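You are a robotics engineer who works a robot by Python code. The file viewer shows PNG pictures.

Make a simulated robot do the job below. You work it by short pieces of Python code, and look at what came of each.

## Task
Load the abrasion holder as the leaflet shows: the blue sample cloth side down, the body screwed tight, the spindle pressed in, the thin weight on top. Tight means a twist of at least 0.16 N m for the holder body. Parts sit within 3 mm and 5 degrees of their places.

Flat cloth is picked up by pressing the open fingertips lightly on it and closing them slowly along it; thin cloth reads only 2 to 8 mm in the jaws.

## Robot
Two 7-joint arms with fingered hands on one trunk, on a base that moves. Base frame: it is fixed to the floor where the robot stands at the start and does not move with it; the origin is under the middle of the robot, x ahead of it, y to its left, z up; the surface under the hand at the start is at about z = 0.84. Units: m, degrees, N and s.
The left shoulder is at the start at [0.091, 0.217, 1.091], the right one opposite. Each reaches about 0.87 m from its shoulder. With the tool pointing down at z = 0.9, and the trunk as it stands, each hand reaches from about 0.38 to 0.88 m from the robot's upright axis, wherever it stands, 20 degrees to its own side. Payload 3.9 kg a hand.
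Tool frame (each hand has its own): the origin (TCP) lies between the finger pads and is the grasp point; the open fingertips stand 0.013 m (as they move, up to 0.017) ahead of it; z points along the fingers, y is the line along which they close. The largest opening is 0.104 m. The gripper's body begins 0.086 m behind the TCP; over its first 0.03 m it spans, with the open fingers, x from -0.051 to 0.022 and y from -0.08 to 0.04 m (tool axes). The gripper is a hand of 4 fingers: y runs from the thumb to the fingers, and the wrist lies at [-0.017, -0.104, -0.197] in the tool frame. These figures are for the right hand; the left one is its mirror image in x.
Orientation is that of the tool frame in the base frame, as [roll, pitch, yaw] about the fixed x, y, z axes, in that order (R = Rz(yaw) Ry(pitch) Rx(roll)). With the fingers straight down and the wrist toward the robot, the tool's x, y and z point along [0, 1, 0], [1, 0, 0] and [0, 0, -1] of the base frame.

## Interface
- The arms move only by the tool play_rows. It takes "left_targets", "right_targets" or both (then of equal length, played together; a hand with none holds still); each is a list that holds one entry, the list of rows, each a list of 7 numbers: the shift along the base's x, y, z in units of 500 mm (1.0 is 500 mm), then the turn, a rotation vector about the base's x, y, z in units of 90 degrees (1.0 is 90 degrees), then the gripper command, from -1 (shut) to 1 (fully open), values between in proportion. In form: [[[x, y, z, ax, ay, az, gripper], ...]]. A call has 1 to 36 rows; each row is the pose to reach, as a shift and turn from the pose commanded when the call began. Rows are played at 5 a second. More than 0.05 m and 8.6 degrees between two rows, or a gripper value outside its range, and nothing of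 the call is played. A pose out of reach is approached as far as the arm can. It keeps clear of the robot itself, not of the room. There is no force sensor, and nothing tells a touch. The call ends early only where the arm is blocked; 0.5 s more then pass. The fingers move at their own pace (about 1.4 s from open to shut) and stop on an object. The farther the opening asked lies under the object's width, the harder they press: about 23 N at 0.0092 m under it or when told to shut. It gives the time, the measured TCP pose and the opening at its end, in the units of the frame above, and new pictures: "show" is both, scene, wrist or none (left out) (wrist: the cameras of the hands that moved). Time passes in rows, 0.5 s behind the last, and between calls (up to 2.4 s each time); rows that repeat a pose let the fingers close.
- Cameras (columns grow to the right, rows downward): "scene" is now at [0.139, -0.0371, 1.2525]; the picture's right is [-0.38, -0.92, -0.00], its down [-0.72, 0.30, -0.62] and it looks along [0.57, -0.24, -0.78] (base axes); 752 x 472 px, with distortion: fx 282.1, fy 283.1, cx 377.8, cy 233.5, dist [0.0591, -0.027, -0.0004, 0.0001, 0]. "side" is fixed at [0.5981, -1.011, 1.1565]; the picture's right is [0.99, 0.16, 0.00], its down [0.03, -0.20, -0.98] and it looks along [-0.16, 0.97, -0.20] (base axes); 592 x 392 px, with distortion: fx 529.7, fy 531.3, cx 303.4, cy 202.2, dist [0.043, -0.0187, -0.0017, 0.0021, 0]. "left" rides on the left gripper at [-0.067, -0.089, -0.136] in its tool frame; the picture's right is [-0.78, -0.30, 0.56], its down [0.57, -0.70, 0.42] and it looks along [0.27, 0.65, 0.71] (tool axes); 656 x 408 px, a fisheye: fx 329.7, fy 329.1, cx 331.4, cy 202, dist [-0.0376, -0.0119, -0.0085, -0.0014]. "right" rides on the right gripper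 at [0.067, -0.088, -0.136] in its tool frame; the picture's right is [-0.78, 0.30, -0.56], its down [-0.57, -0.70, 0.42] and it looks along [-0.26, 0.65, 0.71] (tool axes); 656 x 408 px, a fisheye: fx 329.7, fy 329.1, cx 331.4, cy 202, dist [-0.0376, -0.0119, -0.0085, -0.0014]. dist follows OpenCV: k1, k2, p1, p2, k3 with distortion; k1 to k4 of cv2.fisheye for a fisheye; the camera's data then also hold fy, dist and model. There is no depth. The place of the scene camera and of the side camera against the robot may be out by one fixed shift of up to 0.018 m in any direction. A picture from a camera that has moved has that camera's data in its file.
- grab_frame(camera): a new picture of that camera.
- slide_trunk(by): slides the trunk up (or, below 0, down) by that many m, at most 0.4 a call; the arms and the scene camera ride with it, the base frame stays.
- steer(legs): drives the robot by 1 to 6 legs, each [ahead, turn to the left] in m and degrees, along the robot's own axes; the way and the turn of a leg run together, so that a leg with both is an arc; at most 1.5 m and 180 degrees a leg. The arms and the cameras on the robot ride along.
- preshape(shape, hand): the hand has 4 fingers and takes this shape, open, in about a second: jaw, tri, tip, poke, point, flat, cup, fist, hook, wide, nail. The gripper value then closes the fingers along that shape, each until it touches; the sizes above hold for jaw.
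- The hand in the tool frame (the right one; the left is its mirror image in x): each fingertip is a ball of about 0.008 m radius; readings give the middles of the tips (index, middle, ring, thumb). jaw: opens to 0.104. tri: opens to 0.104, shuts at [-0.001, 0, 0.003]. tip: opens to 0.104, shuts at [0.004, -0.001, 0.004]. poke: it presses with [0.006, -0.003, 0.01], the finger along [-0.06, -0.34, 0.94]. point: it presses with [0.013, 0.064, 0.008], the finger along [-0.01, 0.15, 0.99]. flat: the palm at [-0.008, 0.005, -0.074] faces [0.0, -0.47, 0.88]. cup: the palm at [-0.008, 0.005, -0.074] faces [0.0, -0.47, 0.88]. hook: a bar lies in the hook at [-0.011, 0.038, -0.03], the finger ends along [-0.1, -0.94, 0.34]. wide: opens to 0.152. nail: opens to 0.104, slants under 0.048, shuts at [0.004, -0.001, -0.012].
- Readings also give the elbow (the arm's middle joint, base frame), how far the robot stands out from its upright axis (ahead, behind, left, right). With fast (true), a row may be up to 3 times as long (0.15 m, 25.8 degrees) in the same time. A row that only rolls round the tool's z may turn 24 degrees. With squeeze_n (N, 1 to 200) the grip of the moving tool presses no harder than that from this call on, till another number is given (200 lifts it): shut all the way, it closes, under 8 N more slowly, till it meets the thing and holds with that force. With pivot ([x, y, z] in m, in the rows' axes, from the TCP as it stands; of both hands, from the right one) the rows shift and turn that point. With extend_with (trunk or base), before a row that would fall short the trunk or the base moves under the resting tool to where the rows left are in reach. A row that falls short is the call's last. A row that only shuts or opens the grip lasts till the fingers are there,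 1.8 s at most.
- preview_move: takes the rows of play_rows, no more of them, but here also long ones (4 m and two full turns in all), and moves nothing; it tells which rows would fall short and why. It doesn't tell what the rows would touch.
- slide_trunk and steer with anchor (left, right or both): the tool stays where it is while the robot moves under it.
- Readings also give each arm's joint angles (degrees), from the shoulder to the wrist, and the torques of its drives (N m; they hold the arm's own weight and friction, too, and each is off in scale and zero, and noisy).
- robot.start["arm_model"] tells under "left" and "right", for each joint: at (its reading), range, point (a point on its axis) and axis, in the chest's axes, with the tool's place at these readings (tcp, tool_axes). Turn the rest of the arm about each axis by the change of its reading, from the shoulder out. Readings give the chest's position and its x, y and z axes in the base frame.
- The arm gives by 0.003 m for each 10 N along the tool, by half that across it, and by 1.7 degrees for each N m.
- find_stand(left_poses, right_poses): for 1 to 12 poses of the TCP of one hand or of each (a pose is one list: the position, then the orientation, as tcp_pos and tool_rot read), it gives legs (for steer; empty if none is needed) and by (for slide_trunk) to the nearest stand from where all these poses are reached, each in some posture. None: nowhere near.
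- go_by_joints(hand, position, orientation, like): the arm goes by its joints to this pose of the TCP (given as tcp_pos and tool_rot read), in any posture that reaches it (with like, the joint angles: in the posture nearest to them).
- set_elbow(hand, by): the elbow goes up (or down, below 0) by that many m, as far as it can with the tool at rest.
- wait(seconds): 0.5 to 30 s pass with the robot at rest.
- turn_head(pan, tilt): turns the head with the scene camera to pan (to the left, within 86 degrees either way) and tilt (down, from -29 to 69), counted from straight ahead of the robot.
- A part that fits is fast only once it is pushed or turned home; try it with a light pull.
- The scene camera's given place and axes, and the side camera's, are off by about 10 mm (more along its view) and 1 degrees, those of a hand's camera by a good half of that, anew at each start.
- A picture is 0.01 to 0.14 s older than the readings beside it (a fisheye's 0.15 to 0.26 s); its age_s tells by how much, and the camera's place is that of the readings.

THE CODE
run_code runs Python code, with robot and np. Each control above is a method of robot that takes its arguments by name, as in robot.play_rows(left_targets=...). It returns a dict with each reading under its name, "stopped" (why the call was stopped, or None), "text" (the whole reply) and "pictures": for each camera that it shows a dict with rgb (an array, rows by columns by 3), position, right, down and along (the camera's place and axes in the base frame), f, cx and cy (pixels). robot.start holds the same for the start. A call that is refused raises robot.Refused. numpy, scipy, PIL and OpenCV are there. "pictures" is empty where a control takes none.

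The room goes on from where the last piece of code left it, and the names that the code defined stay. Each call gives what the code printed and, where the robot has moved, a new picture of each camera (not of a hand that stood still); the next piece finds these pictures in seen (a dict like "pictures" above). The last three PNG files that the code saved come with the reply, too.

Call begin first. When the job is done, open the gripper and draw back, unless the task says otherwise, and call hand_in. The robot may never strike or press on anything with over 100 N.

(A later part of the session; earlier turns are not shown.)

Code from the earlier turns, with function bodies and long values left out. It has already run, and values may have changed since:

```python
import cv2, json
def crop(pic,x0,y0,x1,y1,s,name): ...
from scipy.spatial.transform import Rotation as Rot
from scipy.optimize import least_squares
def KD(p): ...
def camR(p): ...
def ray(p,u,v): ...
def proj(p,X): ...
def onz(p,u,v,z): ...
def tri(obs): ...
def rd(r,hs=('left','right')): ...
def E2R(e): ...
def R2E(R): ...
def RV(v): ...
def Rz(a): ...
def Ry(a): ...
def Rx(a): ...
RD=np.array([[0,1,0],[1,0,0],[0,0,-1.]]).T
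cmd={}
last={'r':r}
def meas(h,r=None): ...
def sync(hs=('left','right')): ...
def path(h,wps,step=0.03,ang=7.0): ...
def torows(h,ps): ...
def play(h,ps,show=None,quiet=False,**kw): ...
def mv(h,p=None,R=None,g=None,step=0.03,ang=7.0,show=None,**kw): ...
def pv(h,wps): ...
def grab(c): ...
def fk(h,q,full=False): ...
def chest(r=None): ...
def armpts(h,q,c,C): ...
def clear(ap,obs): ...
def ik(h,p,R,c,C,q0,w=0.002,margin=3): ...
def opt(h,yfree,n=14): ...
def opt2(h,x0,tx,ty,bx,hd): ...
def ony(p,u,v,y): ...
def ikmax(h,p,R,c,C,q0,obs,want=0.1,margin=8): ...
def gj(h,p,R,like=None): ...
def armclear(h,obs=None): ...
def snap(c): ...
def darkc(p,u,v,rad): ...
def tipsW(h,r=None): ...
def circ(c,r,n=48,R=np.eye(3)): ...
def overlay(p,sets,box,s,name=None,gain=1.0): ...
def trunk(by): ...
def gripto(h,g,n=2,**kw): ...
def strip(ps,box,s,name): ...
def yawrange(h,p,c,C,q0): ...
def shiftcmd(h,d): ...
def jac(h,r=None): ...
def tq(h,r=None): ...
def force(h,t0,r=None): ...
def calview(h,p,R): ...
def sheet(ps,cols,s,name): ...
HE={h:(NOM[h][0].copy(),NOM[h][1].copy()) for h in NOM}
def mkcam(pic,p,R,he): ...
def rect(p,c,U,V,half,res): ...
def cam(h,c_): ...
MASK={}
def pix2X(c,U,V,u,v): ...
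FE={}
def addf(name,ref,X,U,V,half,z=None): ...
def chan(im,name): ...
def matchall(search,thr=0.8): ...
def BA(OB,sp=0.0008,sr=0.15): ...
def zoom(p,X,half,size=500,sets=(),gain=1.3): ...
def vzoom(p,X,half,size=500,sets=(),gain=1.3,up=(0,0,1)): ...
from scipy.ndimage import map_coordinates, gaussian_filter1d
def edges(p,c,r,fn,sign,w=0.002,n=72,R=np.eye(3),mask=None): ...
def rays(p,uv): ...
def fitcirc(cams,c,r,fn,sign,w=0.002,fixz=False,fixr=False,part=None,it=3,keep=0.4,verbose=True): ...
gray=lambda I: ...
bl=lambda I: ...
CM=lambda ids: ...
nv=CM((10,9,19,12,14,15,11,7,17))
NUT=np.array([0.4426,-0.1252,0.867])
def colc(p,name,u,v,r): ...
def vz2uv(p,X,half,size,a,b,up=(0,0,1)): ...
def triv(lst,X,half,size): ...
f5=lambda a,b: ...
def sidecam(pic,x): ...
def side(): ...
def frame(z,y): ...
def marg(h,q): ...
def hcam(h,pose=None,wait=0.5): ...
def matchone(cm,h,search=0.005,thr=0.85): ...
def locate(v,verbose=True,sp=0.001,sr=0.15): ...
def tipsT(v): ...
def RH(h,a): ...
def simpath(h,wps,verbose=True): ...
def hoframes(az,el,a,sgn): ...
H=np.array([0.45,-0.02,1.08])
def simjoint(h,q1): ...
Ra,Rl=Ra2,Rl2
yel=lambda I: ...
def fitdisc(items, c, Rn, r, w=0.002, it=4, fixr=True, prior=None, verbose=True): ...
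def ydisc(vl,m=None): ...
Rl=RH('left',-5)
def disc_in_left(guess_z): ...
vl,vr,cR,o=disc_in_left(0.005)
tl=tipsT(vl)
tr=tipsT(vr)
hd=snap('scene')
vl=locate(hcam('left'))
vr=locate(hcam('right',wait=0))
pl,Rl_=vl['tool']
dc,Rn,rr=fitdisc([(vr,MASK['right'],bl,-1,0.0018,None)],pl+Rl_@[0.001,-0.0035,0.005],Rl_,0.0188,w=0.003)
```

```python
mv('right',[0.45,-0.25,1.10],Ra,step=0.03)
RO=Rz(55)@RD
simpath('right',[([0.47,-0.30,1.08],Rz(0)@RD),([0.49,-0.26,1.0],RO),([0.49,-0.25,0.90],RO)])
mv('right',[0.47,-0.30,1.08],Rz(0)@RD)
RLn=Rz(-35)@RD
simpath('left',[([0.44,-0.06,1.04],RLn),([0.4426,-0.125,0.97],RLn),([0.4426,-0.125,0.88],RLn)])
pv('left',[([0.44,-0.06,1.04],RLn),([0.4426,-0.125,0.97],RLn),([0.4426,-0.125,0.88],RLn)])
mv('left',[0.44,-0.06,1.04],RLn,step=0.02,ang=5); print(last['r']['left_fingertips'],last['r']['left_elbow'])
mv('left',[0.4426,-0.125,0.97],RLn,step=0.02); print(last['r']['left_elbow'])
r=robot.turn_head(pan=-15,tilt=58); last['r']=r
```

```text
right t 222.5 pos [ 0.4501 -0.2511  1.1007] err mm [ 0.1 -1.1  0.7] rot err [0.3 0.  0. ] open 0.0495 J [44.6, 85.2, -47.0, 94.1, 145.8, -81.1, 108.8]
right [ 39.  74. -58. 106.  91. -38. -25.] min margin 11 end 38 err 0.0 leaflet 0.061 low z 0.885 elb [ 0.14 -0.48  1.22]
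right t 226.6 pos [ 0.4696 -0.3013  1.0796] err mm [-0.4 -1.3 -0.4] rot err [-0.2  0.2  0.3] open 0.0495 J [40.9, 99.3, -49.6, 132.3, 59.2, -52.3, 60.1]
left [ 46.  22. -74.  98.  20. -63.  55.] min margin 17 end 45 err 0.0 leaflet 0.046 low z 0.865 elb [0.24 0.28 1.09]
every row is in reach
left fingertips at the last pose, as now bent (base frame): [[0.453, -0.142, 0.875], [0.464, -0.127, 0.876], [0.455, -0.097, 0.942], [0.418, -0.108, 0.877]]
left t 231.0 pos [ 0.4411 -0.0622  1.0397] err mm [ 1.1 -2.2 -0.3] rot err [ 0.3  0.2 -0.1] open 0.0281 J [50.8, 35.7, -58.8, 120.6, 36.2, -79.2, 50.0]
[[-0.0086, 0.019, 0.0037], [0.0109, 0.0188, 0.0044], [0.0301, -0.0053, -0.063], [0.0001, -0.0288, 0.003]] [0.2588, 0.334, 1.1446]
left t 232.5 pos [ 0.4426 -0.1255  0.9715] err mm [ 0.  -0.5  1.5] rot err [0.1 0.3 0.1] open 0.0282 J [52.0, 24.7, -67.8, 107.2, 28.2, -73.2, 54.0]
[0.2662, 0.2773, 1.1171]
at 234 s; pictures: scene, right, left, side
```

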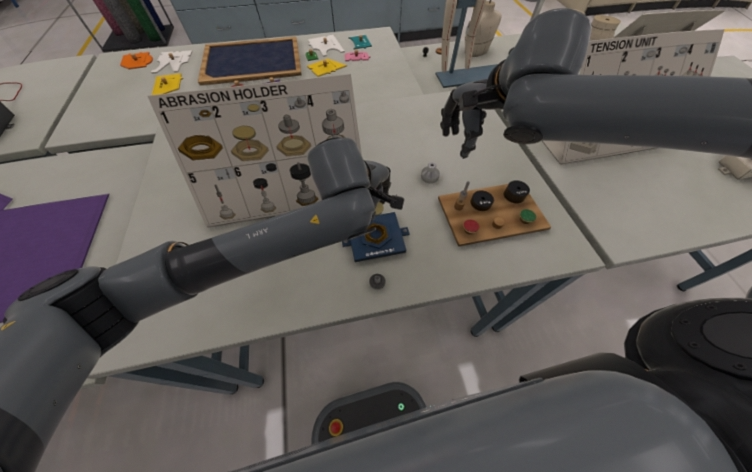

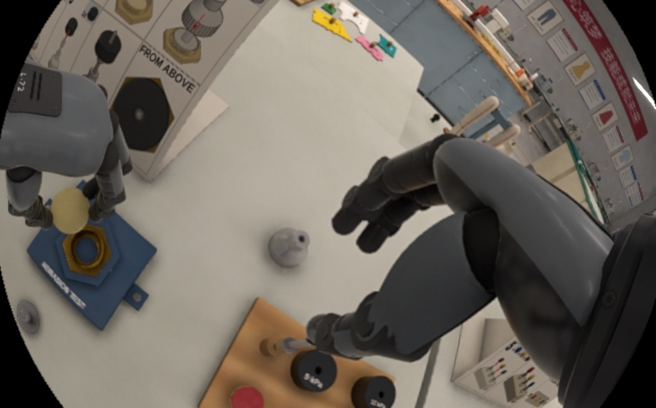

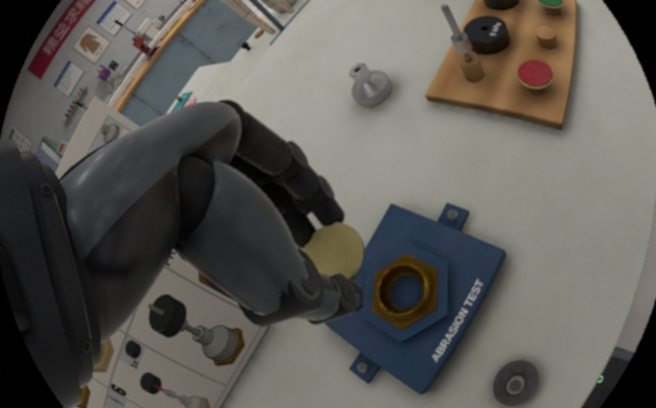

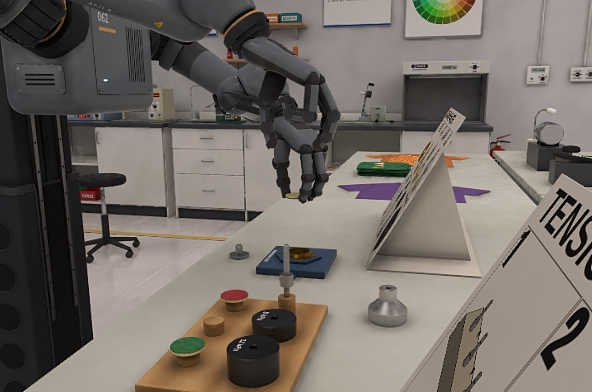

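```python
def cyl(c,r,z0,z1):
    return np.vstack([circ([c[0],c[1],z],rr_,12) for z in np.linspace(z0,z1,max(2,int((z1-z0)/0.012))) for rr_ in (r,r/2)])
OBS={'spindle':cyl([0.4678,-0.362],0.009,0.85,0.95),'w9':cyl([0.4636,-0.4242],0.028,0.85,0.873),'w12':cyl([0.4635,-0.523],0.028,0.85,0.883),'body':cyl([0.6026,-0.3336],0.025,0.84,0.887),
     'red':cyl(FE['red']['X'],0.019,0.86,0.872),'green':cyl(FE['green']['X'],0.019,0.86,0.872),'insert':cyl([0.3243,-0.0963],0.018,0.84,0.862),'nut':cyl(NUT,0.03,0.85,0.868)}
A0=np.array([0.559,-0.134,0.841]);A1=np.array([0.58,0.284,0.841]);B0=np.array([0.711,-0.143,1.118]);B1=np.array([0.735,0.272,1.118])
OBS['leaflet']=np.array([(A0*(1-s)+A1*s)*(1-t)+(B0*(1-s)+B1*s)*t for s in np.linspace(0,1,36) for t in np.linspace(0,1,28)])
def handpts(h,p,R,op=0.05):
    w=op/2+0.008; S_=[]
    def seg(a,b,r0,n=4):
        for t in np.linspace(0,1,n): S_.append(list(np.array(a)*(1-t)+np.array(b)*t)+[r0])
    for x in (0.011,-0.011):
        seg([x,w,0.004],[x,w+0.018,-0.01],0.010,3); seg([x,w+0.018,-0.01],[x,0.045+w*0.35,-0.037],0.011,3); seg([x,0.045+w*0.35,-0.037],[x,0.042,-0.078],0.013)
    seg([-0.036,0.04,-0.075],[-0.036,0.03,-0.03],0.013); seg([-0.036,0.03,-0.03],[-0.032,-0.005,-0.045],0.011)
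    seg([0,-w,0.003],[0,-w-0.018,-0.045],0.012); seg([0,-w-0.018,-0.045],[0,-0.035,-0.09],0.018)
    for x in (0.005,-0.03): seg([x,0.035,-0.082],[x,-0.04,-0.115],0.021)
    seg([-0.017,-0.055,-0.135],[-0.017,-0.104,-0.197],0.045,3); S_.append([0.076,-0.088,-0.136,0.022]); S_.append([0.04,-0.085,-0.15,0.015])
    S_=np.array(S_); 
    if h=='left': S_[:,0]*=-1
    return np.c_[p+S_[:,:3]@R.T,S_[:,3]]
def handclear(h,p,R,op=0.05,skip=(),other=None):
    hp=handpts(h,np.array(p,float),R,op); o={k:round(float(clear(hp,X).min()),3) for k,X in OBS.items() if k not in skip}; o['table']=round(float((hp[:,2]-hp[:,3]).min()-0.84),3)
    if other is not None: o['other']=round(float((np.linalg.norm(hp[:,None,:3]-other[None,:,:3],axis=2)-hp[:,3:4]-other[None,:,3]).min()),3)
    return {k:v for k,v in o.items() if v<0.06}
def pathclear(h,wps,op=0.05,skip=(),other=None):
    best={}
    for p,R,g in path(h,wps,0.015,5):
        for k,v in handclear(h,p,R,op,skip,other).items(): best[k]=min(best.get(k,9),v)
    print(h,'path clearance',best); return best
print(handclear('left',[0.4426,-0.125,0.877],RLn))
mv('left',[0.4426,-0.125,0.895],RLn,step=0.015)
oth=handpts('left',*cmd['left'])
RO=Rz(20)@Ry(-40)@RD; PO=np.array([0.505,-0.255,0.90])
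wps=[([0.505,-0.265,1.02],RO),(PO,RO)]
pathclear('right',wps,other=oth); simpath('right',wps); r=pv('right',wps)
```

```text
{'nut': -0.005, 'table': 0.022}
left t 235.2 pos [ 0.4439 -0.1242  0.8951] err mm [1.3 0.8 0.1] rot err [0.2 0.2 0.1] open 0.0285 J [47.0, 22.8, -73.2, 99.2, 21.4, -64.1, 54.9]
right path clearance {'spindle': 0.032, 'table': 0.024, 'red': 0.054}
right [-10.  39. -19.  98. -34.   4.  67.] min margin 10 end 46 err 0.0 leaflet 0.105 low z 0.862 elb [-0.02 -0.4   1.04]
every row is in reach
right fingertips at the last pose, as now bent (base frame): [[0.526, -0.236, 0.918], [0.534, -0.256, 0.918], [0.477, -0.297, 0.937], [0.482, -0.263, 0.876]]
at 235 s; pictures: scene, left, side
```

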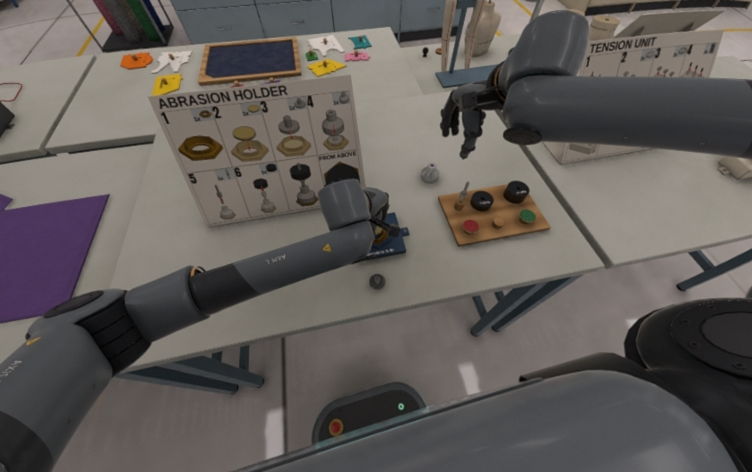

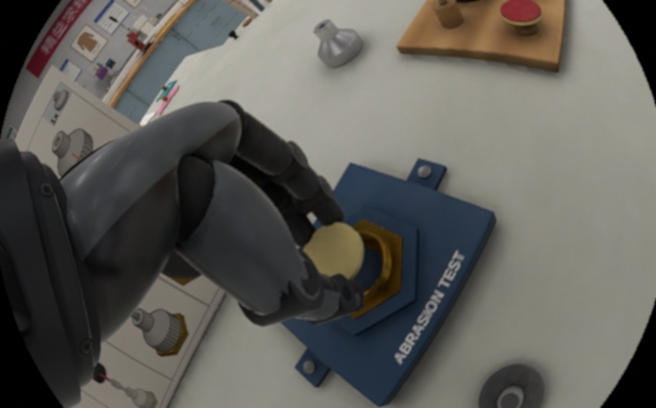

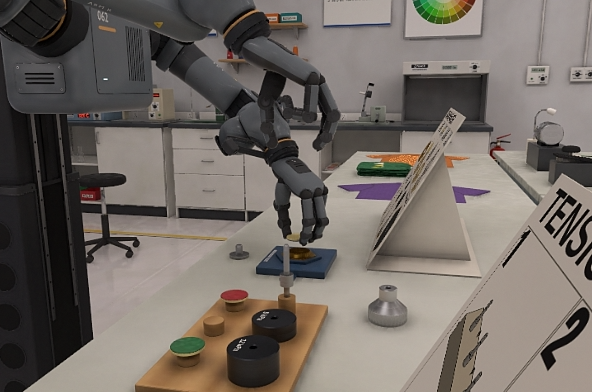

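```python
mv('right',[0.505,-0.265,1.02],RO,step=0.025,ang=6)
mv('right',[0.505,-0.255,0.96],RO,step=0.02)
mv('right',PO,RO,step=0.015); print(last['r']['right_elbow'])
def hmask(v,extra=None):
    return MASK[v['h']]
vl=locate(hcam('left')); vr=locate(hcam('right',wait=0)); sd=side()
pl,Rl_=vl['tool']; dc=pl+Rl_@[0.0003,-0.0035,0.004]
ss=[circ(dc+[0,0,0.0018],0.0188),circ(NUT,0.0196)]
sheet([vzoom(x,NUT+[0,0,0.012],0.045,600,sets=ss) for x in (vr,vl,sd)],3,1,'a.png')
```

```text
right t 237.3 pos [ 0.5047 -0.2655  1.0193] err mm [-0.3 -0.5 -0.7] rot err [-0.2  0.2  0.3] open 0.0495 J [-7.6, 66.5, -18.4, 110.1, -50.1, -3.3, 109.0]
right t 238.5 pos [ 0.5075 -0.2538  0.9619] err mm [2.5 1.2 1.9] rot err [-0.1  0.1  0.1] open 0.0495 J [-8.3, 51.1, -18.1, 103.1, -55.3, 1.5, 100.2]
right t 239.6 pos [ 0.5071 -0.2551  0.901 ] err mm [ 2.1 -0.1  1. ] rot err [-0.1  0.1  0.1] open 0.0495 J [-10.1, 34.7, -12.8, 93.8, -57.0, 10.8, 86.3]
[-0.018, -0.3802, 1.0295]
locate left ['txt', 'scL', 'scR', 'fin2'] d mm [1.  0.6 0.6] +- [0.1 0.1 0.3] rot [0.07 0.17 0.01] res 0.37 read [ 1.6  1.  -0.2]
locate right ['scR', 'abv', 'p4'] d mm [1.3 0.4 1.6] +- [0.5 0.2 0.5] rot [-0.03  0.    0.13] res 0.11 read [1.9 0.1 1.2]
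at 240 s; pictures: scene, right, side, a.png
```

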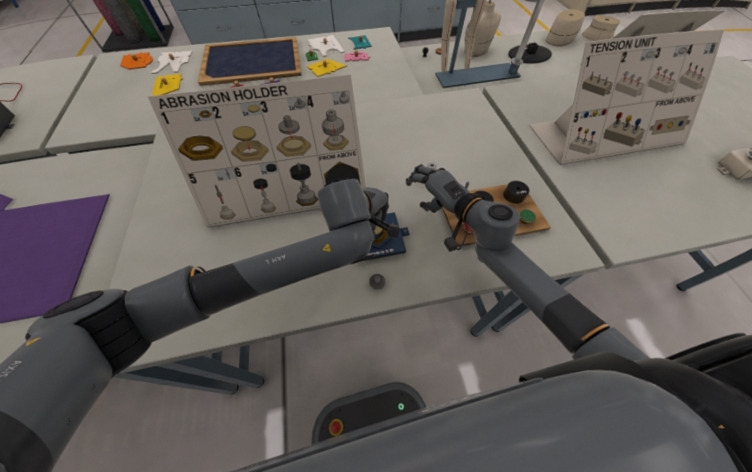

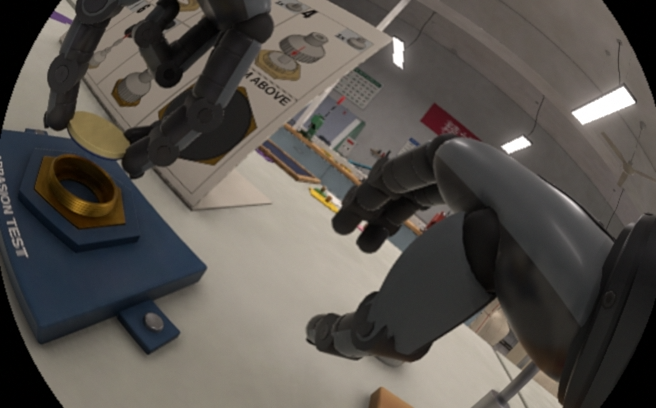

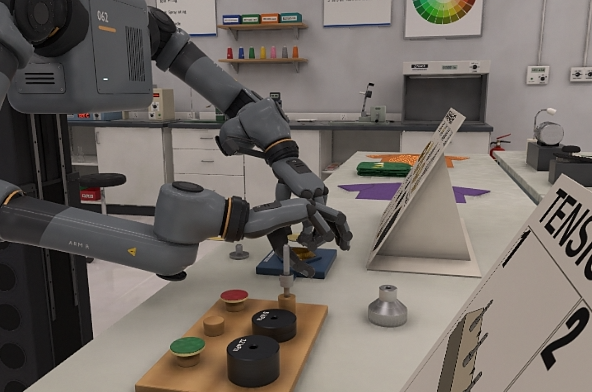

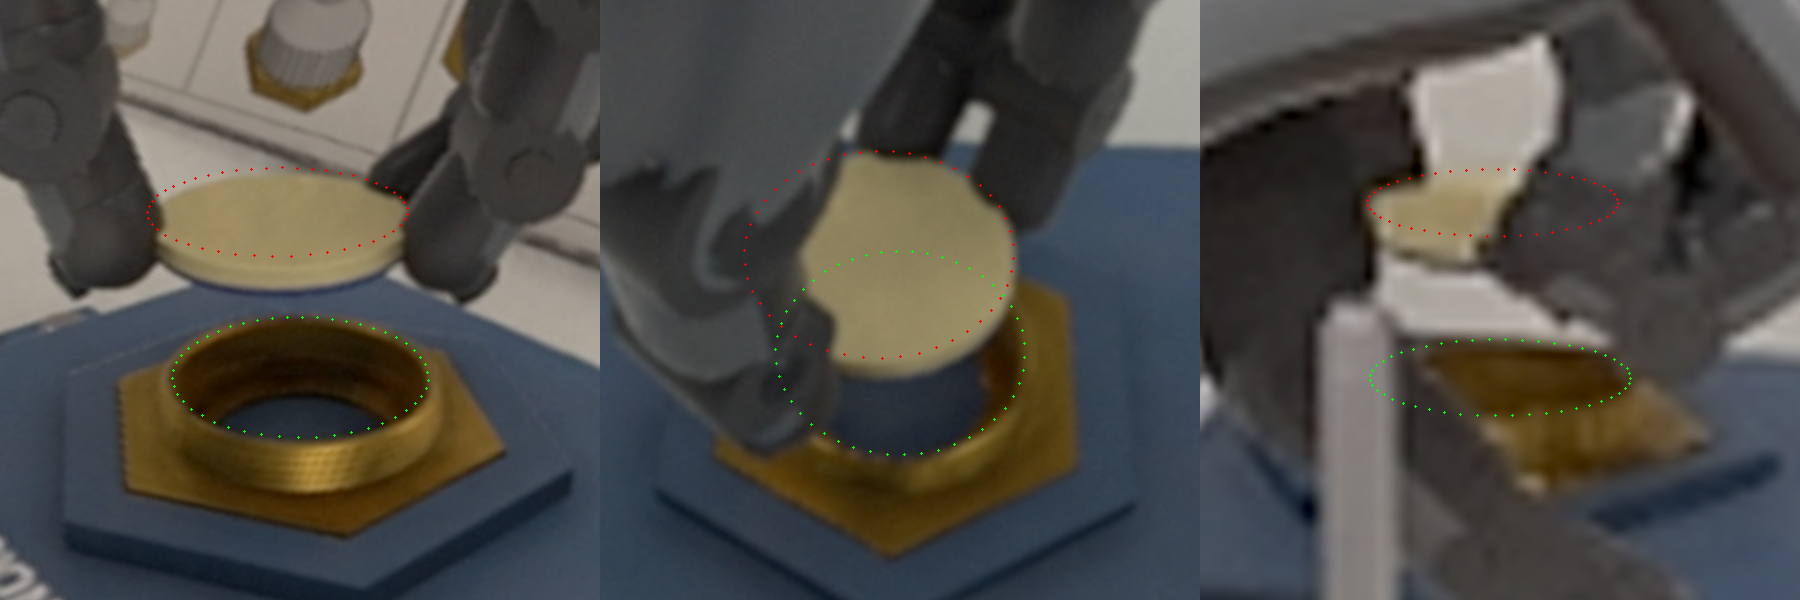

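```python
def tipmask(cm,pts,rad):
    m=np.zeros(cm['rgb'].shape[:2],np.uint8)
    for X in pts:
        uv=proj(cm,X)[0]; cv2.circle(m,(int(uv[0]),int(uv[1])),int(rad/np.linalg.norm(X-cm['position'])*330*1.1),1,-1)
    return m
ML=np.zeros((408,656),np.uint8); cv2.fillPoly(ML,[np.array([(0,100),(290,225),(305,248),(322,272),(345,274),(368,285),(368,330),(0,408)])],1)
def meas_disc(guess=(0.0005,-0.003,0.005)):
    vl=locate(hcam('left')); vr=locate(hcam('right',wait=0)); pl,Rl_=vl['tool']; T=tipsT(vl)[[0,1,3]]
    it=[(vr,tipmask(vr,T,0.0095),yel,-1,0.0018,(-1,-0.1)),(vr,tipmask(vr,T,0.0095),yel,-1,-0.0012,(0.1,1))]+ydisc(vl,ML|tipmask(vl,T,0.0095))
    dc,Rn,rr=fitdisc(it,pl+Rl_@np.array(guess),np.eye(3),0.0188,w=0.002,fixr=False,prior=5)
    print('in tool',Rl_.T@(dc-pl),'off nut mm',((dc-NUT)*1000).round(1))
    ss=[circ(dc+Rn[:,2]*0.0018,rr,R=Rn),circ(NUT,0.0196),circ(dc-Rn[:,2]*0.0012,rr,R=Rn)]
    sheet([vzoom(x,NUT+[0,0,0.008],0.038,750,sets=ss) for x in (vr,vl)],2,1,'a.png'); return dc,Rn,vl,vr
dc,Rn,vl,vr=meas_disc()
print(fitcirc([(vr,None)]+nv,NUT,0.0196,gray,1,w=0.0012))
```

```text
locate left ['txt', 'scL', 'scR', 'fin2'] d mm [1.  0.5 0.6] +- [0.2 0.1 0.3] rot [ 0.07  0.17 -0.  ] res 0.54 read [ 1.6  0.9 -0.2]
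locate right ['abv', 'p4'] d mm [0.1 0.5 1.3] +- [0.8 0.6 0.5] rot [ 0.04 -0.02  0.02] res 0.09 read [1.9 0.  1.3]
c [ 440.74 -121.98  889.75] n [-0.023 -0.019  1.   ] dia 36.56 N 57 med 0.12
in tool [ 0.0004 -0.0037  0.0059] off nut mm [-1.9  3.2 22.8]
c [ 442.59 -125.1   865.38] dia 39.18 n 610 med 0.27
(array([ 0.4426, -0.1251,  0.8654]), np.float64(0.019591642014086537))
at 241 s; pictures: scene, side, a.png
```

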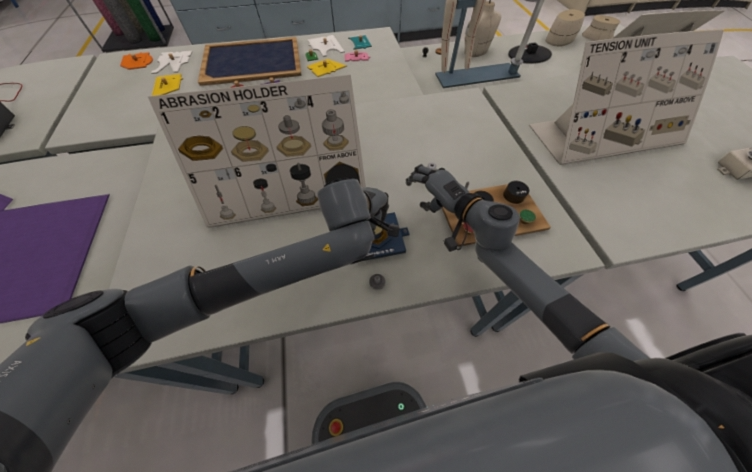

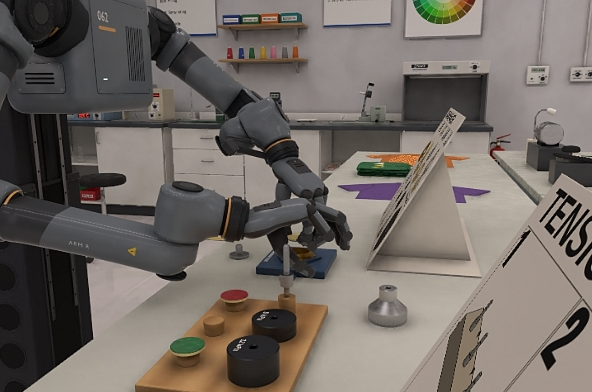

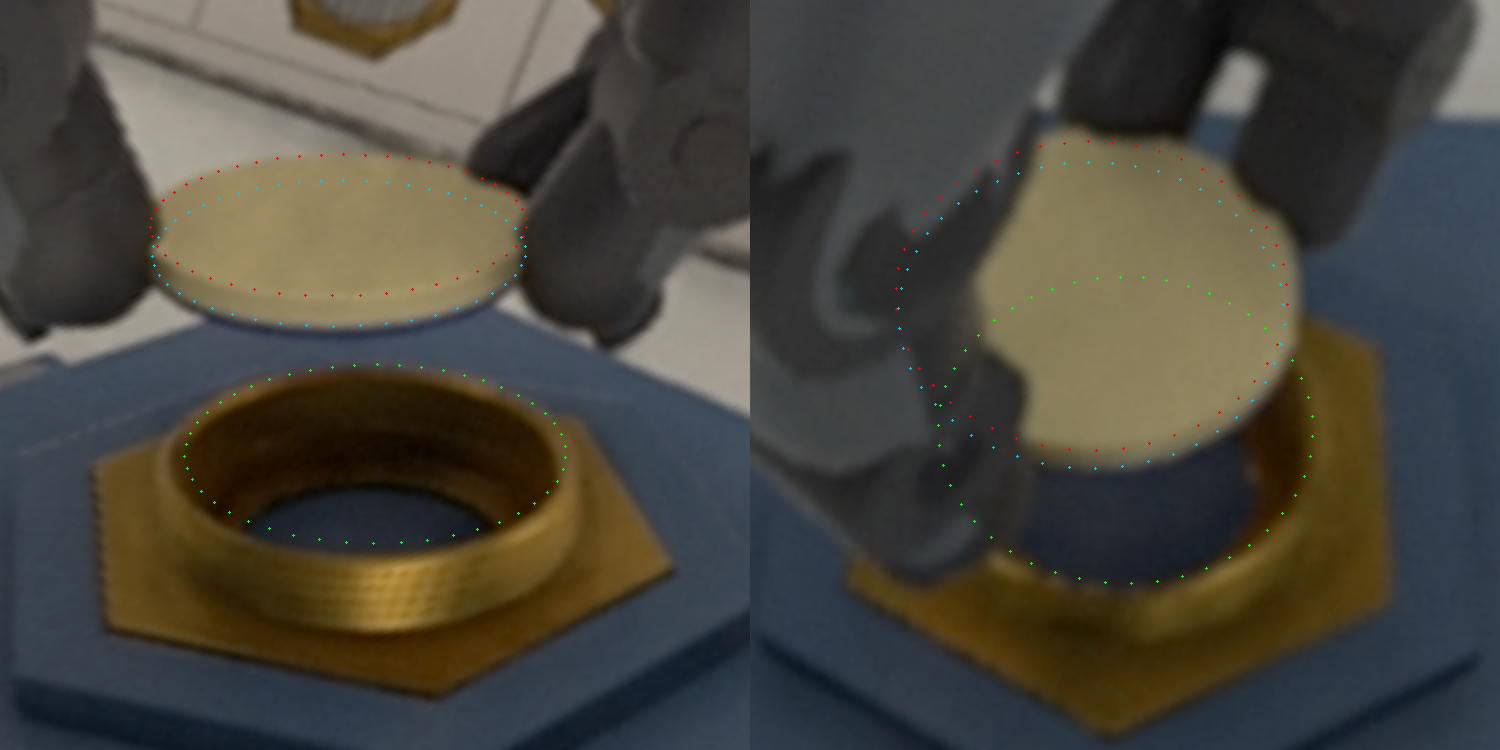

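```python
def lineedges(p,A,B,Nn,fn,sign,w=0.002,n=10,mask=None):
    s=np.linspace(0.12,0.88,n); t=np.linspace(-w,w,41); X=A+(B-A)*s[:,None,None]+Nn*t[None,:,None]
    uv=proj(p,X.reshape(-1,3)).reshape(n,41,2); G=fn(p['rgb'].astype(float)); pr=map_coordinates(G,[uv[...,1],uv[...,0]],order=1,mode='nearest'); g=gaussian_filter1d(pr,3,axis=1,order=1)*sign
    out=[]
    for i in range(n):
        k=g[i].argmax()
        if k<4 or k>36 or uv[i].min()<0 or uv[i,:,0].max()>G.shape[1]-1 or uv[i,:,1].max()>G.shape[0]-1: continue
        if mask is not None and mask[int(uv[i,k,1]),int(uv[i,k,0])]: continue
        d=0.5*(g[i,k-1]-g[i,k+1])/(g[i,k-1]-2*g[i,k]+g[i,k+1]); out.append((*(uv[i,k]+d*(uv[i,k+1]-uv[i,k-1])/2),(pr[i,-6:].mean()-pr[i,:6].mean())*sign,pr[i,:6].mean(),pr[i,-6:].mean()))
    return np.array(out).reshape(-1,5)
def poly(x,n):
    # x: cx,cy,z,angle,apothem(,apothem2)
    out=[]
    for k in range(n):
        a=x[3]+2*np.pi*k/n; Nn=np.array([np.cos(a),np.sin(a),0]); T=np.array([-Nn[1],Nn[0],0])
        ap=x[4] if (n==6 or k%2==0) else x[5]; hl=ap*np.tan(np.pi/6) if n==6 else (x[5] if k%2==0 else x[4])
        m=np.array(x[:3])+Nn*ap; out.append((m-T*hl,m+T*hl,Nn))
    return out
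def collect(p,m,hexx,fix,w):
    E=[]
    if hexx is not None:
      for k,(A,B,Nn) in enumerate(poly(hexx,6)):
        e=lineedges(p,A,B,Nn,bl,1,w,8,m); e=e[(e[:,3]<-40)&(e[:,4]>25)]
        dd=np.array(p['position'])-A; el=np.arctan2(dd[2],np.hypot(*dd[:2]))
        if dd@Nn<-0.3*np.hypot(*dd[:2]) and el<np.radians(55): continue
        E+=[('h',k,q[0],q[1]) for q in e]
    if fix is not None:
      for k,(A,B,Nn) in enumerate(poly(fix,4)):
        if (np.array(p['position'])-A)@Nn>0: continue
        e=lineedges(p,A,B,Nn,gray,1,w,16,m); e=e[(e[:,2]>35)&(e[:,3]>35)]; E+=[('f',k,q[0],q[1]) for q in e]
    return E
def edgeres(p,E,hexx,fix,nrm=None):
    P_={'h':poly(hexx,6),'f':poly(fix,4)}; o=np.array(p['position']); D=nrm@camR(p).T
    A=np.array([P_[e[0]][e[1]][0] for e in E]); B=np.array([P_[e[0]][e[1]][1] for e in E]); n_=np.cross(A-o,B-o); n_/=np.linalg.norm(n_,axis=1)[:,None]
    return (n_*D).sum(1)*p['f']
def camrays(p,E): return rays(p,[(e[2],e[3]) for e in E])@camR(p)
HEX=np.array([0.4426,-0.1252,0.859,np.radians(26.5),0.028]); FIX=np.array([0.4375,-0.1248,0.854,np.radians(-3.5),0.058,0.063])
vs=CM((10,9,19,12,14,15,11,7,17,18,16,5,3))
for w in (0.005,0.0025,0.002):
    Es=[collect(p,m,HEX,FIX,w) for p,m in vs]; ok=[i for i,E in enumerate(Es) if E]; Ns={i:camrays(vs[i][0],Es[i]) for i in ok}
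    f=lambda x:np.concatenate([edgeres(vs[i][0],Es[i],x[:5],x[5:],Ns[i]) for i in ok])
    s=least_squares(f,np.r_[HEX,FIX],loss='cauchy',f_scale=0.4,x_scale=0.001); HEX,FIX=s.x[:5],s.x[5:]
    print(HEX*1000,np.degrees(HEX[3]),FIX*1000,np.degrees(FIX[3]),len(s.fun),np.median(np.abs(s.fun)))
def locate2(v,mask=None,verbose=True,sp=0.0012,sr=0.15):
    h=v['h']; p0,R0=v['tool']; ob=matchone(v,h); m=MASK[h] if mask is None else (mask|MASK[h])
    X=np.array([FE[n]['X'] for n,_ in ob]).reshape(-1,3); UV=np.array([u for _,u in ob]).reshape(-1,2)
    pose=lambda x:(p0+x[:3],Rot.from_rotvec(x[3:]).as_matrix()@R0); x=np.zeros(6)
    for w in (0.004,0.002):
        E=collect(mkcam(v,*pose(x),HE[h]),m,HEX,FIX,w); Nr=camrays(v,E) if E else None
        def f(x):
            cm=mkcam(v,*pose(x),HE[h]); return np.r_[((proj(cm,X)-UV).ravel()/0.3 if len(X) else []),(edgeres(cm,E,HEX,FIX,Nr)/0.6 if E else []),x[:3]/sp,np.degrees(x[3:])/sr]
        s=least_squares(f,x,x_scale=0.001,loss='cauchy',f_scale=1.5); x=s.x
    w_=mkcam(v,*pose(x),HE[h]); w_['tool']=pose(x); sdv=np.sqrt(np.diag(np.linalg.inv(s.jac.T@s.jac)))
    if verbose: print('loc2',h,[n for n,_ in ob],len(E),'d',(x[:3]*1000).round(1),'+-',(sdv[:3]*1000).round(1),'rot',np.degrees(x[3:]).round(2),'med',np.median(np.abs(s.fun)).round(2),'read',((meas(h)[0]-p0)*1000).round(1))
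    return w_
def polypts(x,n): return np.vstack([A+(B-A)*t for A,B,_ in poly(x,n) for t in np.linspace(0,1,9)])
vr=locate2(hcam('right',wait=0)); vl=locate2(hcam('left',wait=0))
print(fitcirc([(vr,None)],[0.4426,-0.1252,0.8655],0.0196,gray,1,w=0.0015,fixz=True))
sheet([vzoom(x,NUT,0.045,750,sets=[polypts(HEX,6),polypts(FIX,4),circ([0.4426,-0.1252,0.866],0.0196)]) for x in (vr,vl)],2,1,'a.png')
```

```text
[ 442.5901 -124.8098  858.8645  460.7567   27.9758] 26.399415026982417 [ 447.134  -125.114   852.383   -61.8406   64.5291   64.6347] -3.5432078958542643 698 0.18552332674304234
[ 442.4715 -124.8078  858.9955  462.0577   27.9719] 26.473958062062742 [ 442.2286 -124.831   852.4914  -62.2286   59.1685   64.5405] -3.5654357390782727 634 0.1969395325585225
[ 442.3581 -124.8375  859.1638  461.9863   27.907 ] 26.46986722686831 [ 442.638  -124.8236  852.475   -62.8753   59.5588   64.5714] -3.6024913243544274 719 0.17161265921390387
loc2 right ['abv', 'p4'] 27 d [1.1 0.4 1.3] +- [0.3 0.5 0.4] rot [-0.01 -0.07  0.11] med 0.22 read [1.9 0.  1.3]
loc2 left ['txt', 'scL', 'scR', 'fin2'] 41 d [1.3 0.8 0.3] +- [0.2 0.1 0.2] rot [-0.01  0.07  0.06] med 0.19 read [ 1.6  0.9 -0.2]
c [ 442.42 -125.46  865.5 ] dia 38.98 n 57 med 0.18
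(array([ 0.4424, -0.1255,  0.8655]), np.float64(0.019490799338724035))
at 241 s; pictures: a.png
```

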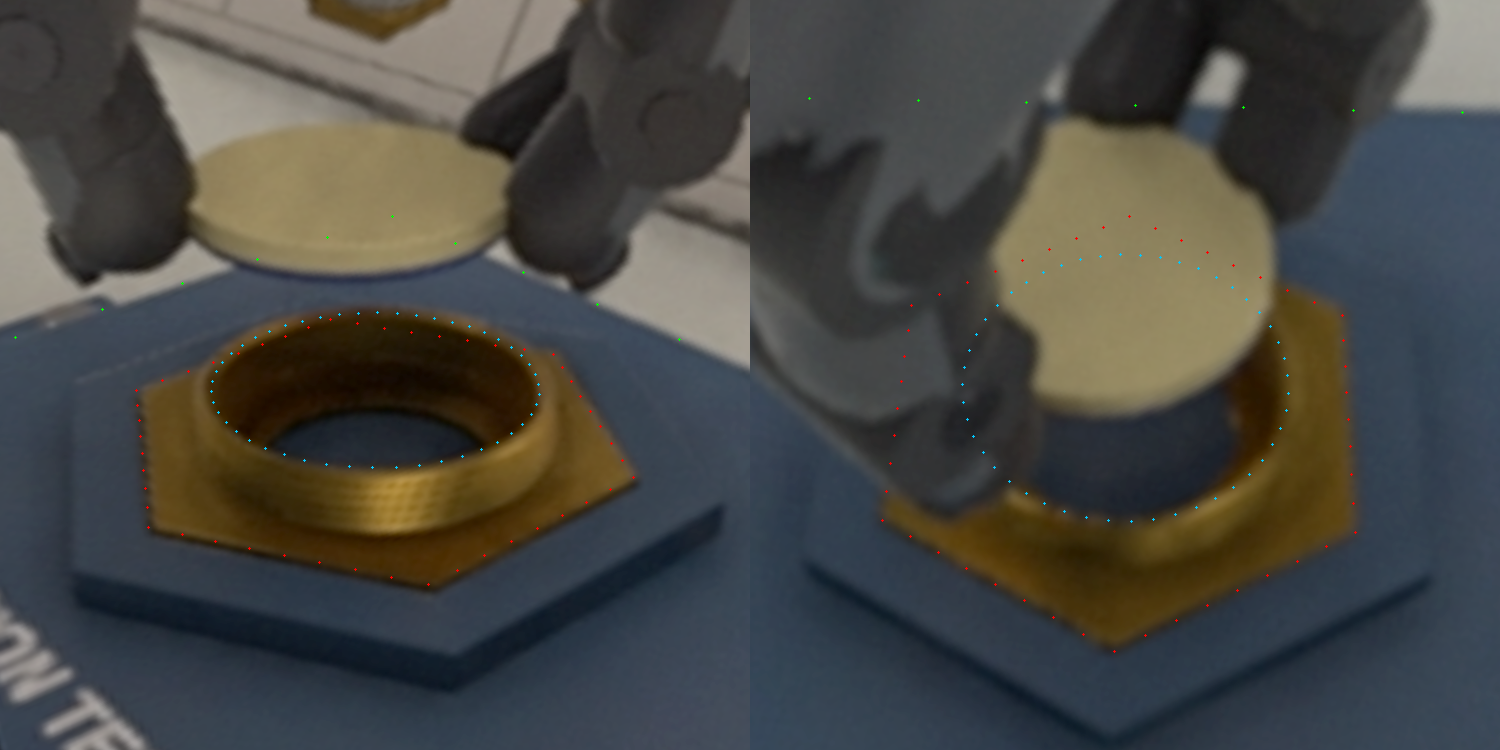

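```python
NUT=np.array([0.4425,-0.1250,0.866])
def meas_disc(guess=(0.0005,-0.003,0.005),wait=0.5):
    vl=locate2(hcam('left',wait=wait),ML); vr=locate2(hcam('right',wait=0)); pl,Rl_=vl['tool']; T=tipsT(vl)[[0,1,3]]
    it=[(vr,tipmask(vr,T,0.0075),yel,-1,0.0018,(-1,-0.1)),(vr,tipmask(vr,T,0.0075),yel,-1,-0.0012,(0.1,1))]+ydisc(vl,ML|tipmask(vl,T,0.006))
    dc,Rn,rr=fitdisc(it,pl+Rl_@np.array(guess),np.eye(3),0.0188,w=0.0015,fixr=False,prior=5)
    print('in tool',Rl_.T@(dc-pl),'off nut mm',((dc-NUT)*1000).round(1))
    ss=[circ(dc+Rn[:,2]*0.0018,rr,R=Rn),circ(NUT,0.0196),circ(dc-Rn[:,2]*0.0012,rr,R=Rn)]
    sheet([vzoom(x,NUT+[0,0,0.008],0.038,750,sets=ss) for x in (vr,vl)],2,1,'a.png'); return dc,Rn,vl,vr
dc,Rn,vl,vr=meas_disc()
DT=vl['tool'][1].T@(dc-vl['tool'][0])
```

```text
loc2 left ['txt', 'scL', 'scR', 'fin2'] 37 d [1.3 0.8 0.3] +- [0.2 0.1 0.2] rot [-0.    0.07  0.06] med 0.29 read [ 1.6  0.9 -0.2]
loc2 right ['abv', 'p4'] 28 d [1.1 0.5 1.3] +- [0.3 0.5 0.4] rot [ 0.   -0.08  0.1 ] med 0.25 read [1.9 0.  1.3]
c [ 441.46 -121.93  889.69] n [-0.019 -0.013  1.   ] dia 37.41 N 73 med 0.24
in tool [ 0.0005 -0.0033  0.0057] off nut mm [-1.   3.1 23.7]
at 241 s; pictures: scene, side, a.png
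```

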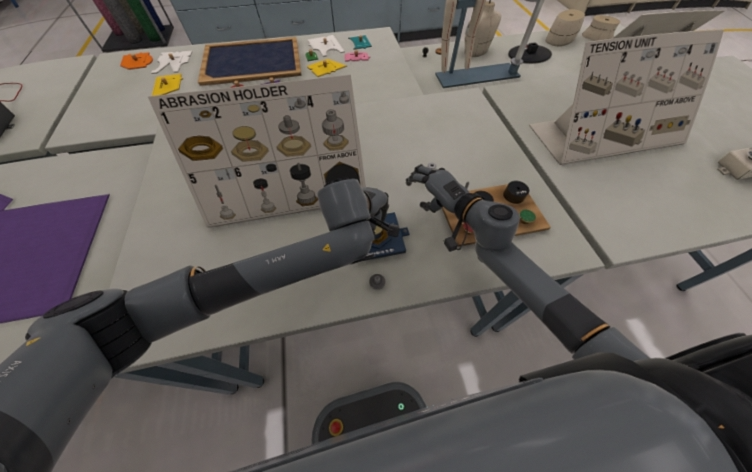

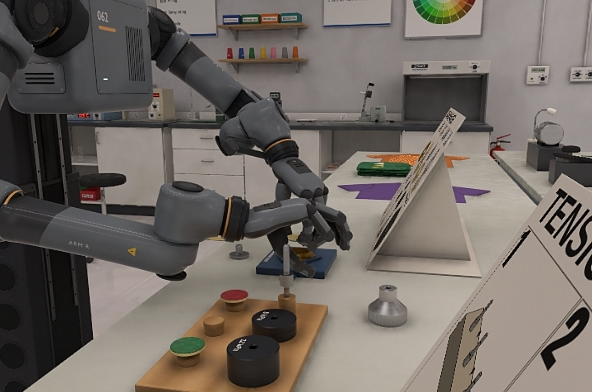

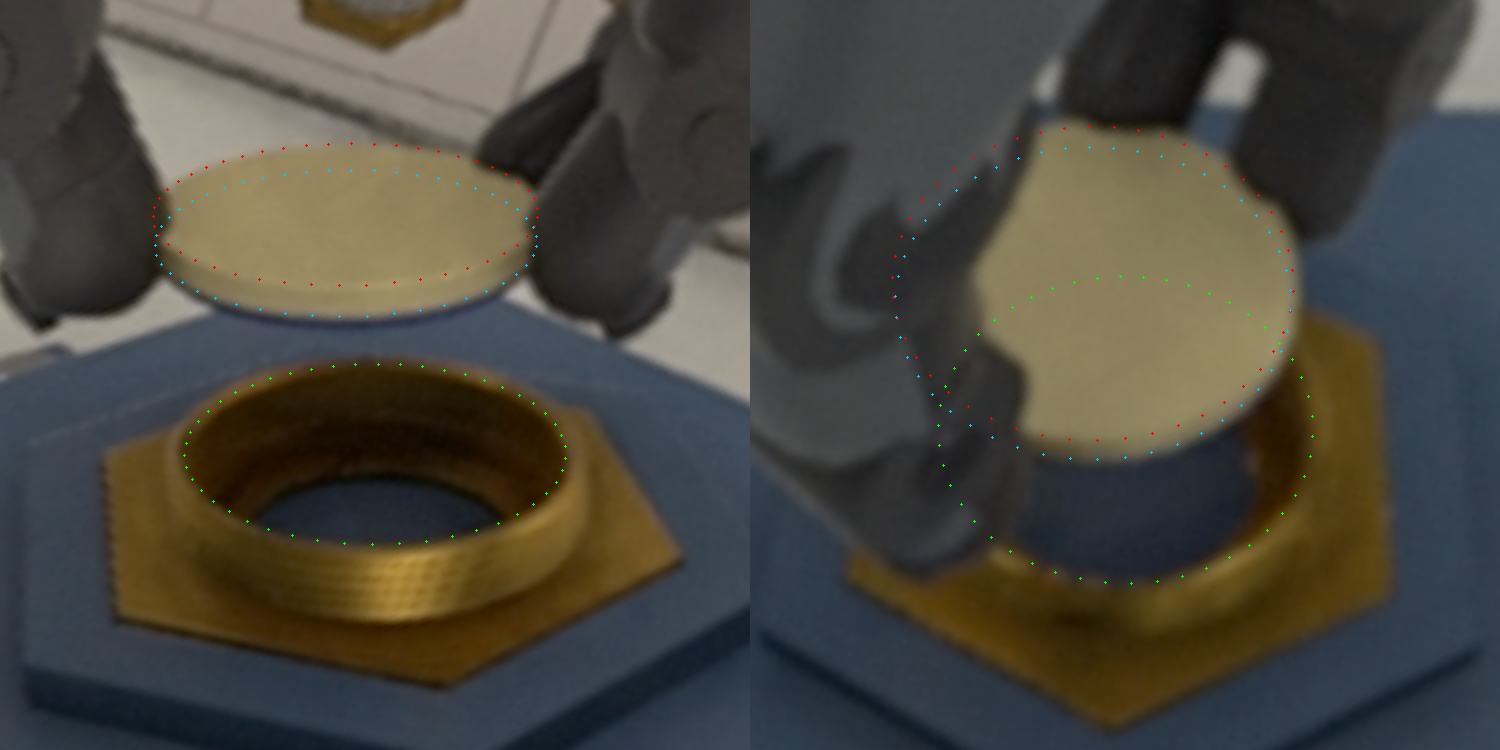

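```python
mv('left',cmd['left'][0]+[0.001,-0.0028,-0.0147],None,step=0.005)
dc,Rn,vl,vr=meas_disc(DT)
t0=tq('left')
d=NUT+[0,0,0.0062]-dc
mv('left',cmd['left'][0]+d,None,step=0.003); print(force('left',t0).round(1))
dc,Rn,vl,vr=meas_disc(DT); print(last['r']['left_fingertips'])
```

```text
left t 242.0 pos [ 0.4437 -0.1259  0.881 ] err mm [0.1 1.9 0.7] rot err [0.2 0.2 0.1] open 0.0284 J [46.2, 21.8, -74.0, 96.9, 20.1, -62.5, 55.0]
loc2 left ['txt', 'scL', 'scR'] 34 d [0.  0.8 1.7] +- [0.2 0.1 0.2] rot [-0.    0.    0.08] med 0.25 read [0.  1.8 0.8]
loc2 right ['abv', 'p4'] 21 d [1.2 0.5 1.1] +- [0.3 0.6 0.4] rot [ 0.03 -0.09  0.11] med 0.24 read [1.9 0.  1.3]
c [ 441.64 -124.75  875.95] n [-0.026 -0.014  1.   ] dia 36.86 N 76 med 0.17
in tool [ 0.0007 -0.0029  0.0061] off nut mm [-0.9  0.3 10. ]
left t 243.3 pos [ 0.4438 -0.1279  0.8786] err mm [-0.7  0.2  2.1] rot err [-0.   0.1 -0. ] open 0.0288 J [46.1, 21.6, -74.1, 96.4, 19.8, -62.0, 55.1]
[ 1.4 -0.2  1.9]
loc2 left ['txt', 'scL', 'scR'] 33 d [-0.2  0.7  3.2] +- [0.2 0.1 0.2] rot [-0.02 -0.02  0.08] med 0.26 read [-0.7  0.2  2.3]
loc2 right ['abv', 'p4'] 24 d [0.9 0.6 1.5] +- [0.3 0.6 0.4] rot [-0.03 -0.1   0.12] med 0.28 read [1.7 0.2 1.5]
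c [ 442.37 -125.42  873.8 ] n [-0.054 -0.017  0.998] dia 37.13 N 75 med 0.15
in tool [ 0.0005 -0.0027  0.006 ] off nut mm [-0.1 -0.4  7.8]
[[-0.0077, 0.0188, 0.004], [0.0105, 0.0183, 0.0025], [0.0301, -0.0053, -0.063], [-0.0004, -0.0291, 0.003]]
at 244 s; pictures: scene, left, side, a.png
```

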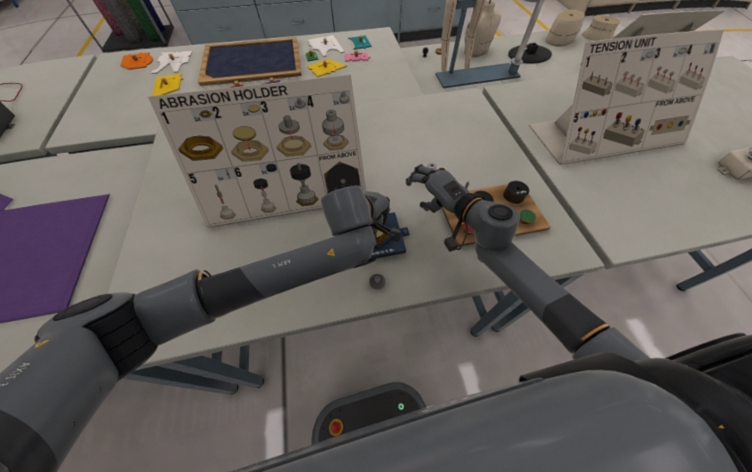

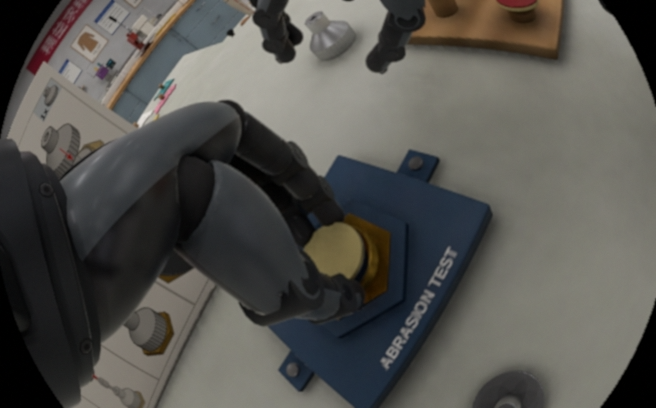

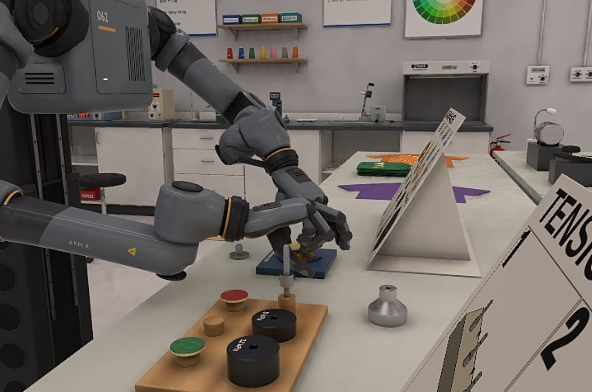

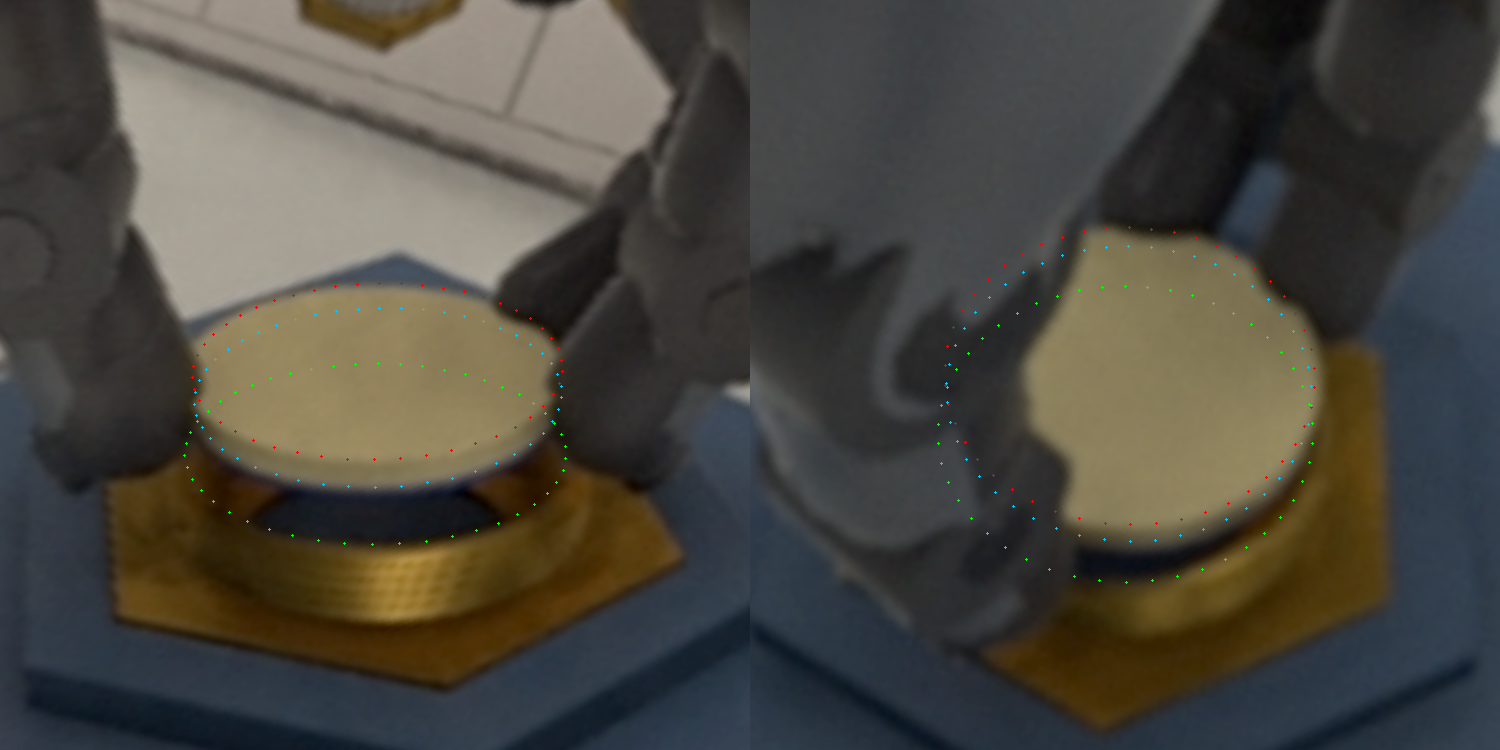

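```python
mv('left',cmd['left'][0]+[0,0.0005,0.0008],None)
dc,Rn,vl,vr=meas_disc(DT)
print(dc-NUT)
if np.hypot(*(dc-NUT+[0,-0.0004,0])[:2])<0.0006:
    gripto('left',-0.25,n=2)
    vl=hcam('left'); vr=hcam('right',wait=0)
    sheet([vzoom(x,NUT+[0,0,0.004],0.038,750) for x in (vr,vl)],2,1,'b.png')
```

```text
left t 244.2 pos [ 0.4437 -0.1277  0.8789] err mm [-0.8 -0.1  1.6] rot err [-0.   0.1 -0. ] open 0.0285 J [46.1, 21.6, -74.1, 96.5, 19.8, -62.1, 55.1]
loc2 left ['txt', 'scL'] 33 d [-0.2  0.4  2.5] +- [0.2 0.1 0.2] rot [-0.01 -0.04  0.06] med 0.26 read [-0.8 -0.1  1.7]
loc2 right ['abv', 'p4'] 26 d [0.8 0.3 1.5] +- [0.3 0.5 0.4] rot [-0.   -0.08  0.12] med 0.34 read [ 1.6 -0.1  1.5]
c [ 442.17 -125.07  874.15] n [-0.04  -0.011  0.999] dia 37.21 N 74 med 0.17
in tool [ 0.0005 -0.0029  0.0057] off nut mm [-0.3 -0.1  8.2]
[-0.0003 -0.0001  0.0082]
left grip -0.25 t 246.4 open 0.0387 tips [[-0.0089, 0.0257, 0.0048], [0.0113, 0.0269, 0.0039], [0.0302, -0.0062, -0.0555], [-0.0003, -0.0276, 0.0023]]
at 247 s; pictures: scene, left, side, a.png, b.png
```

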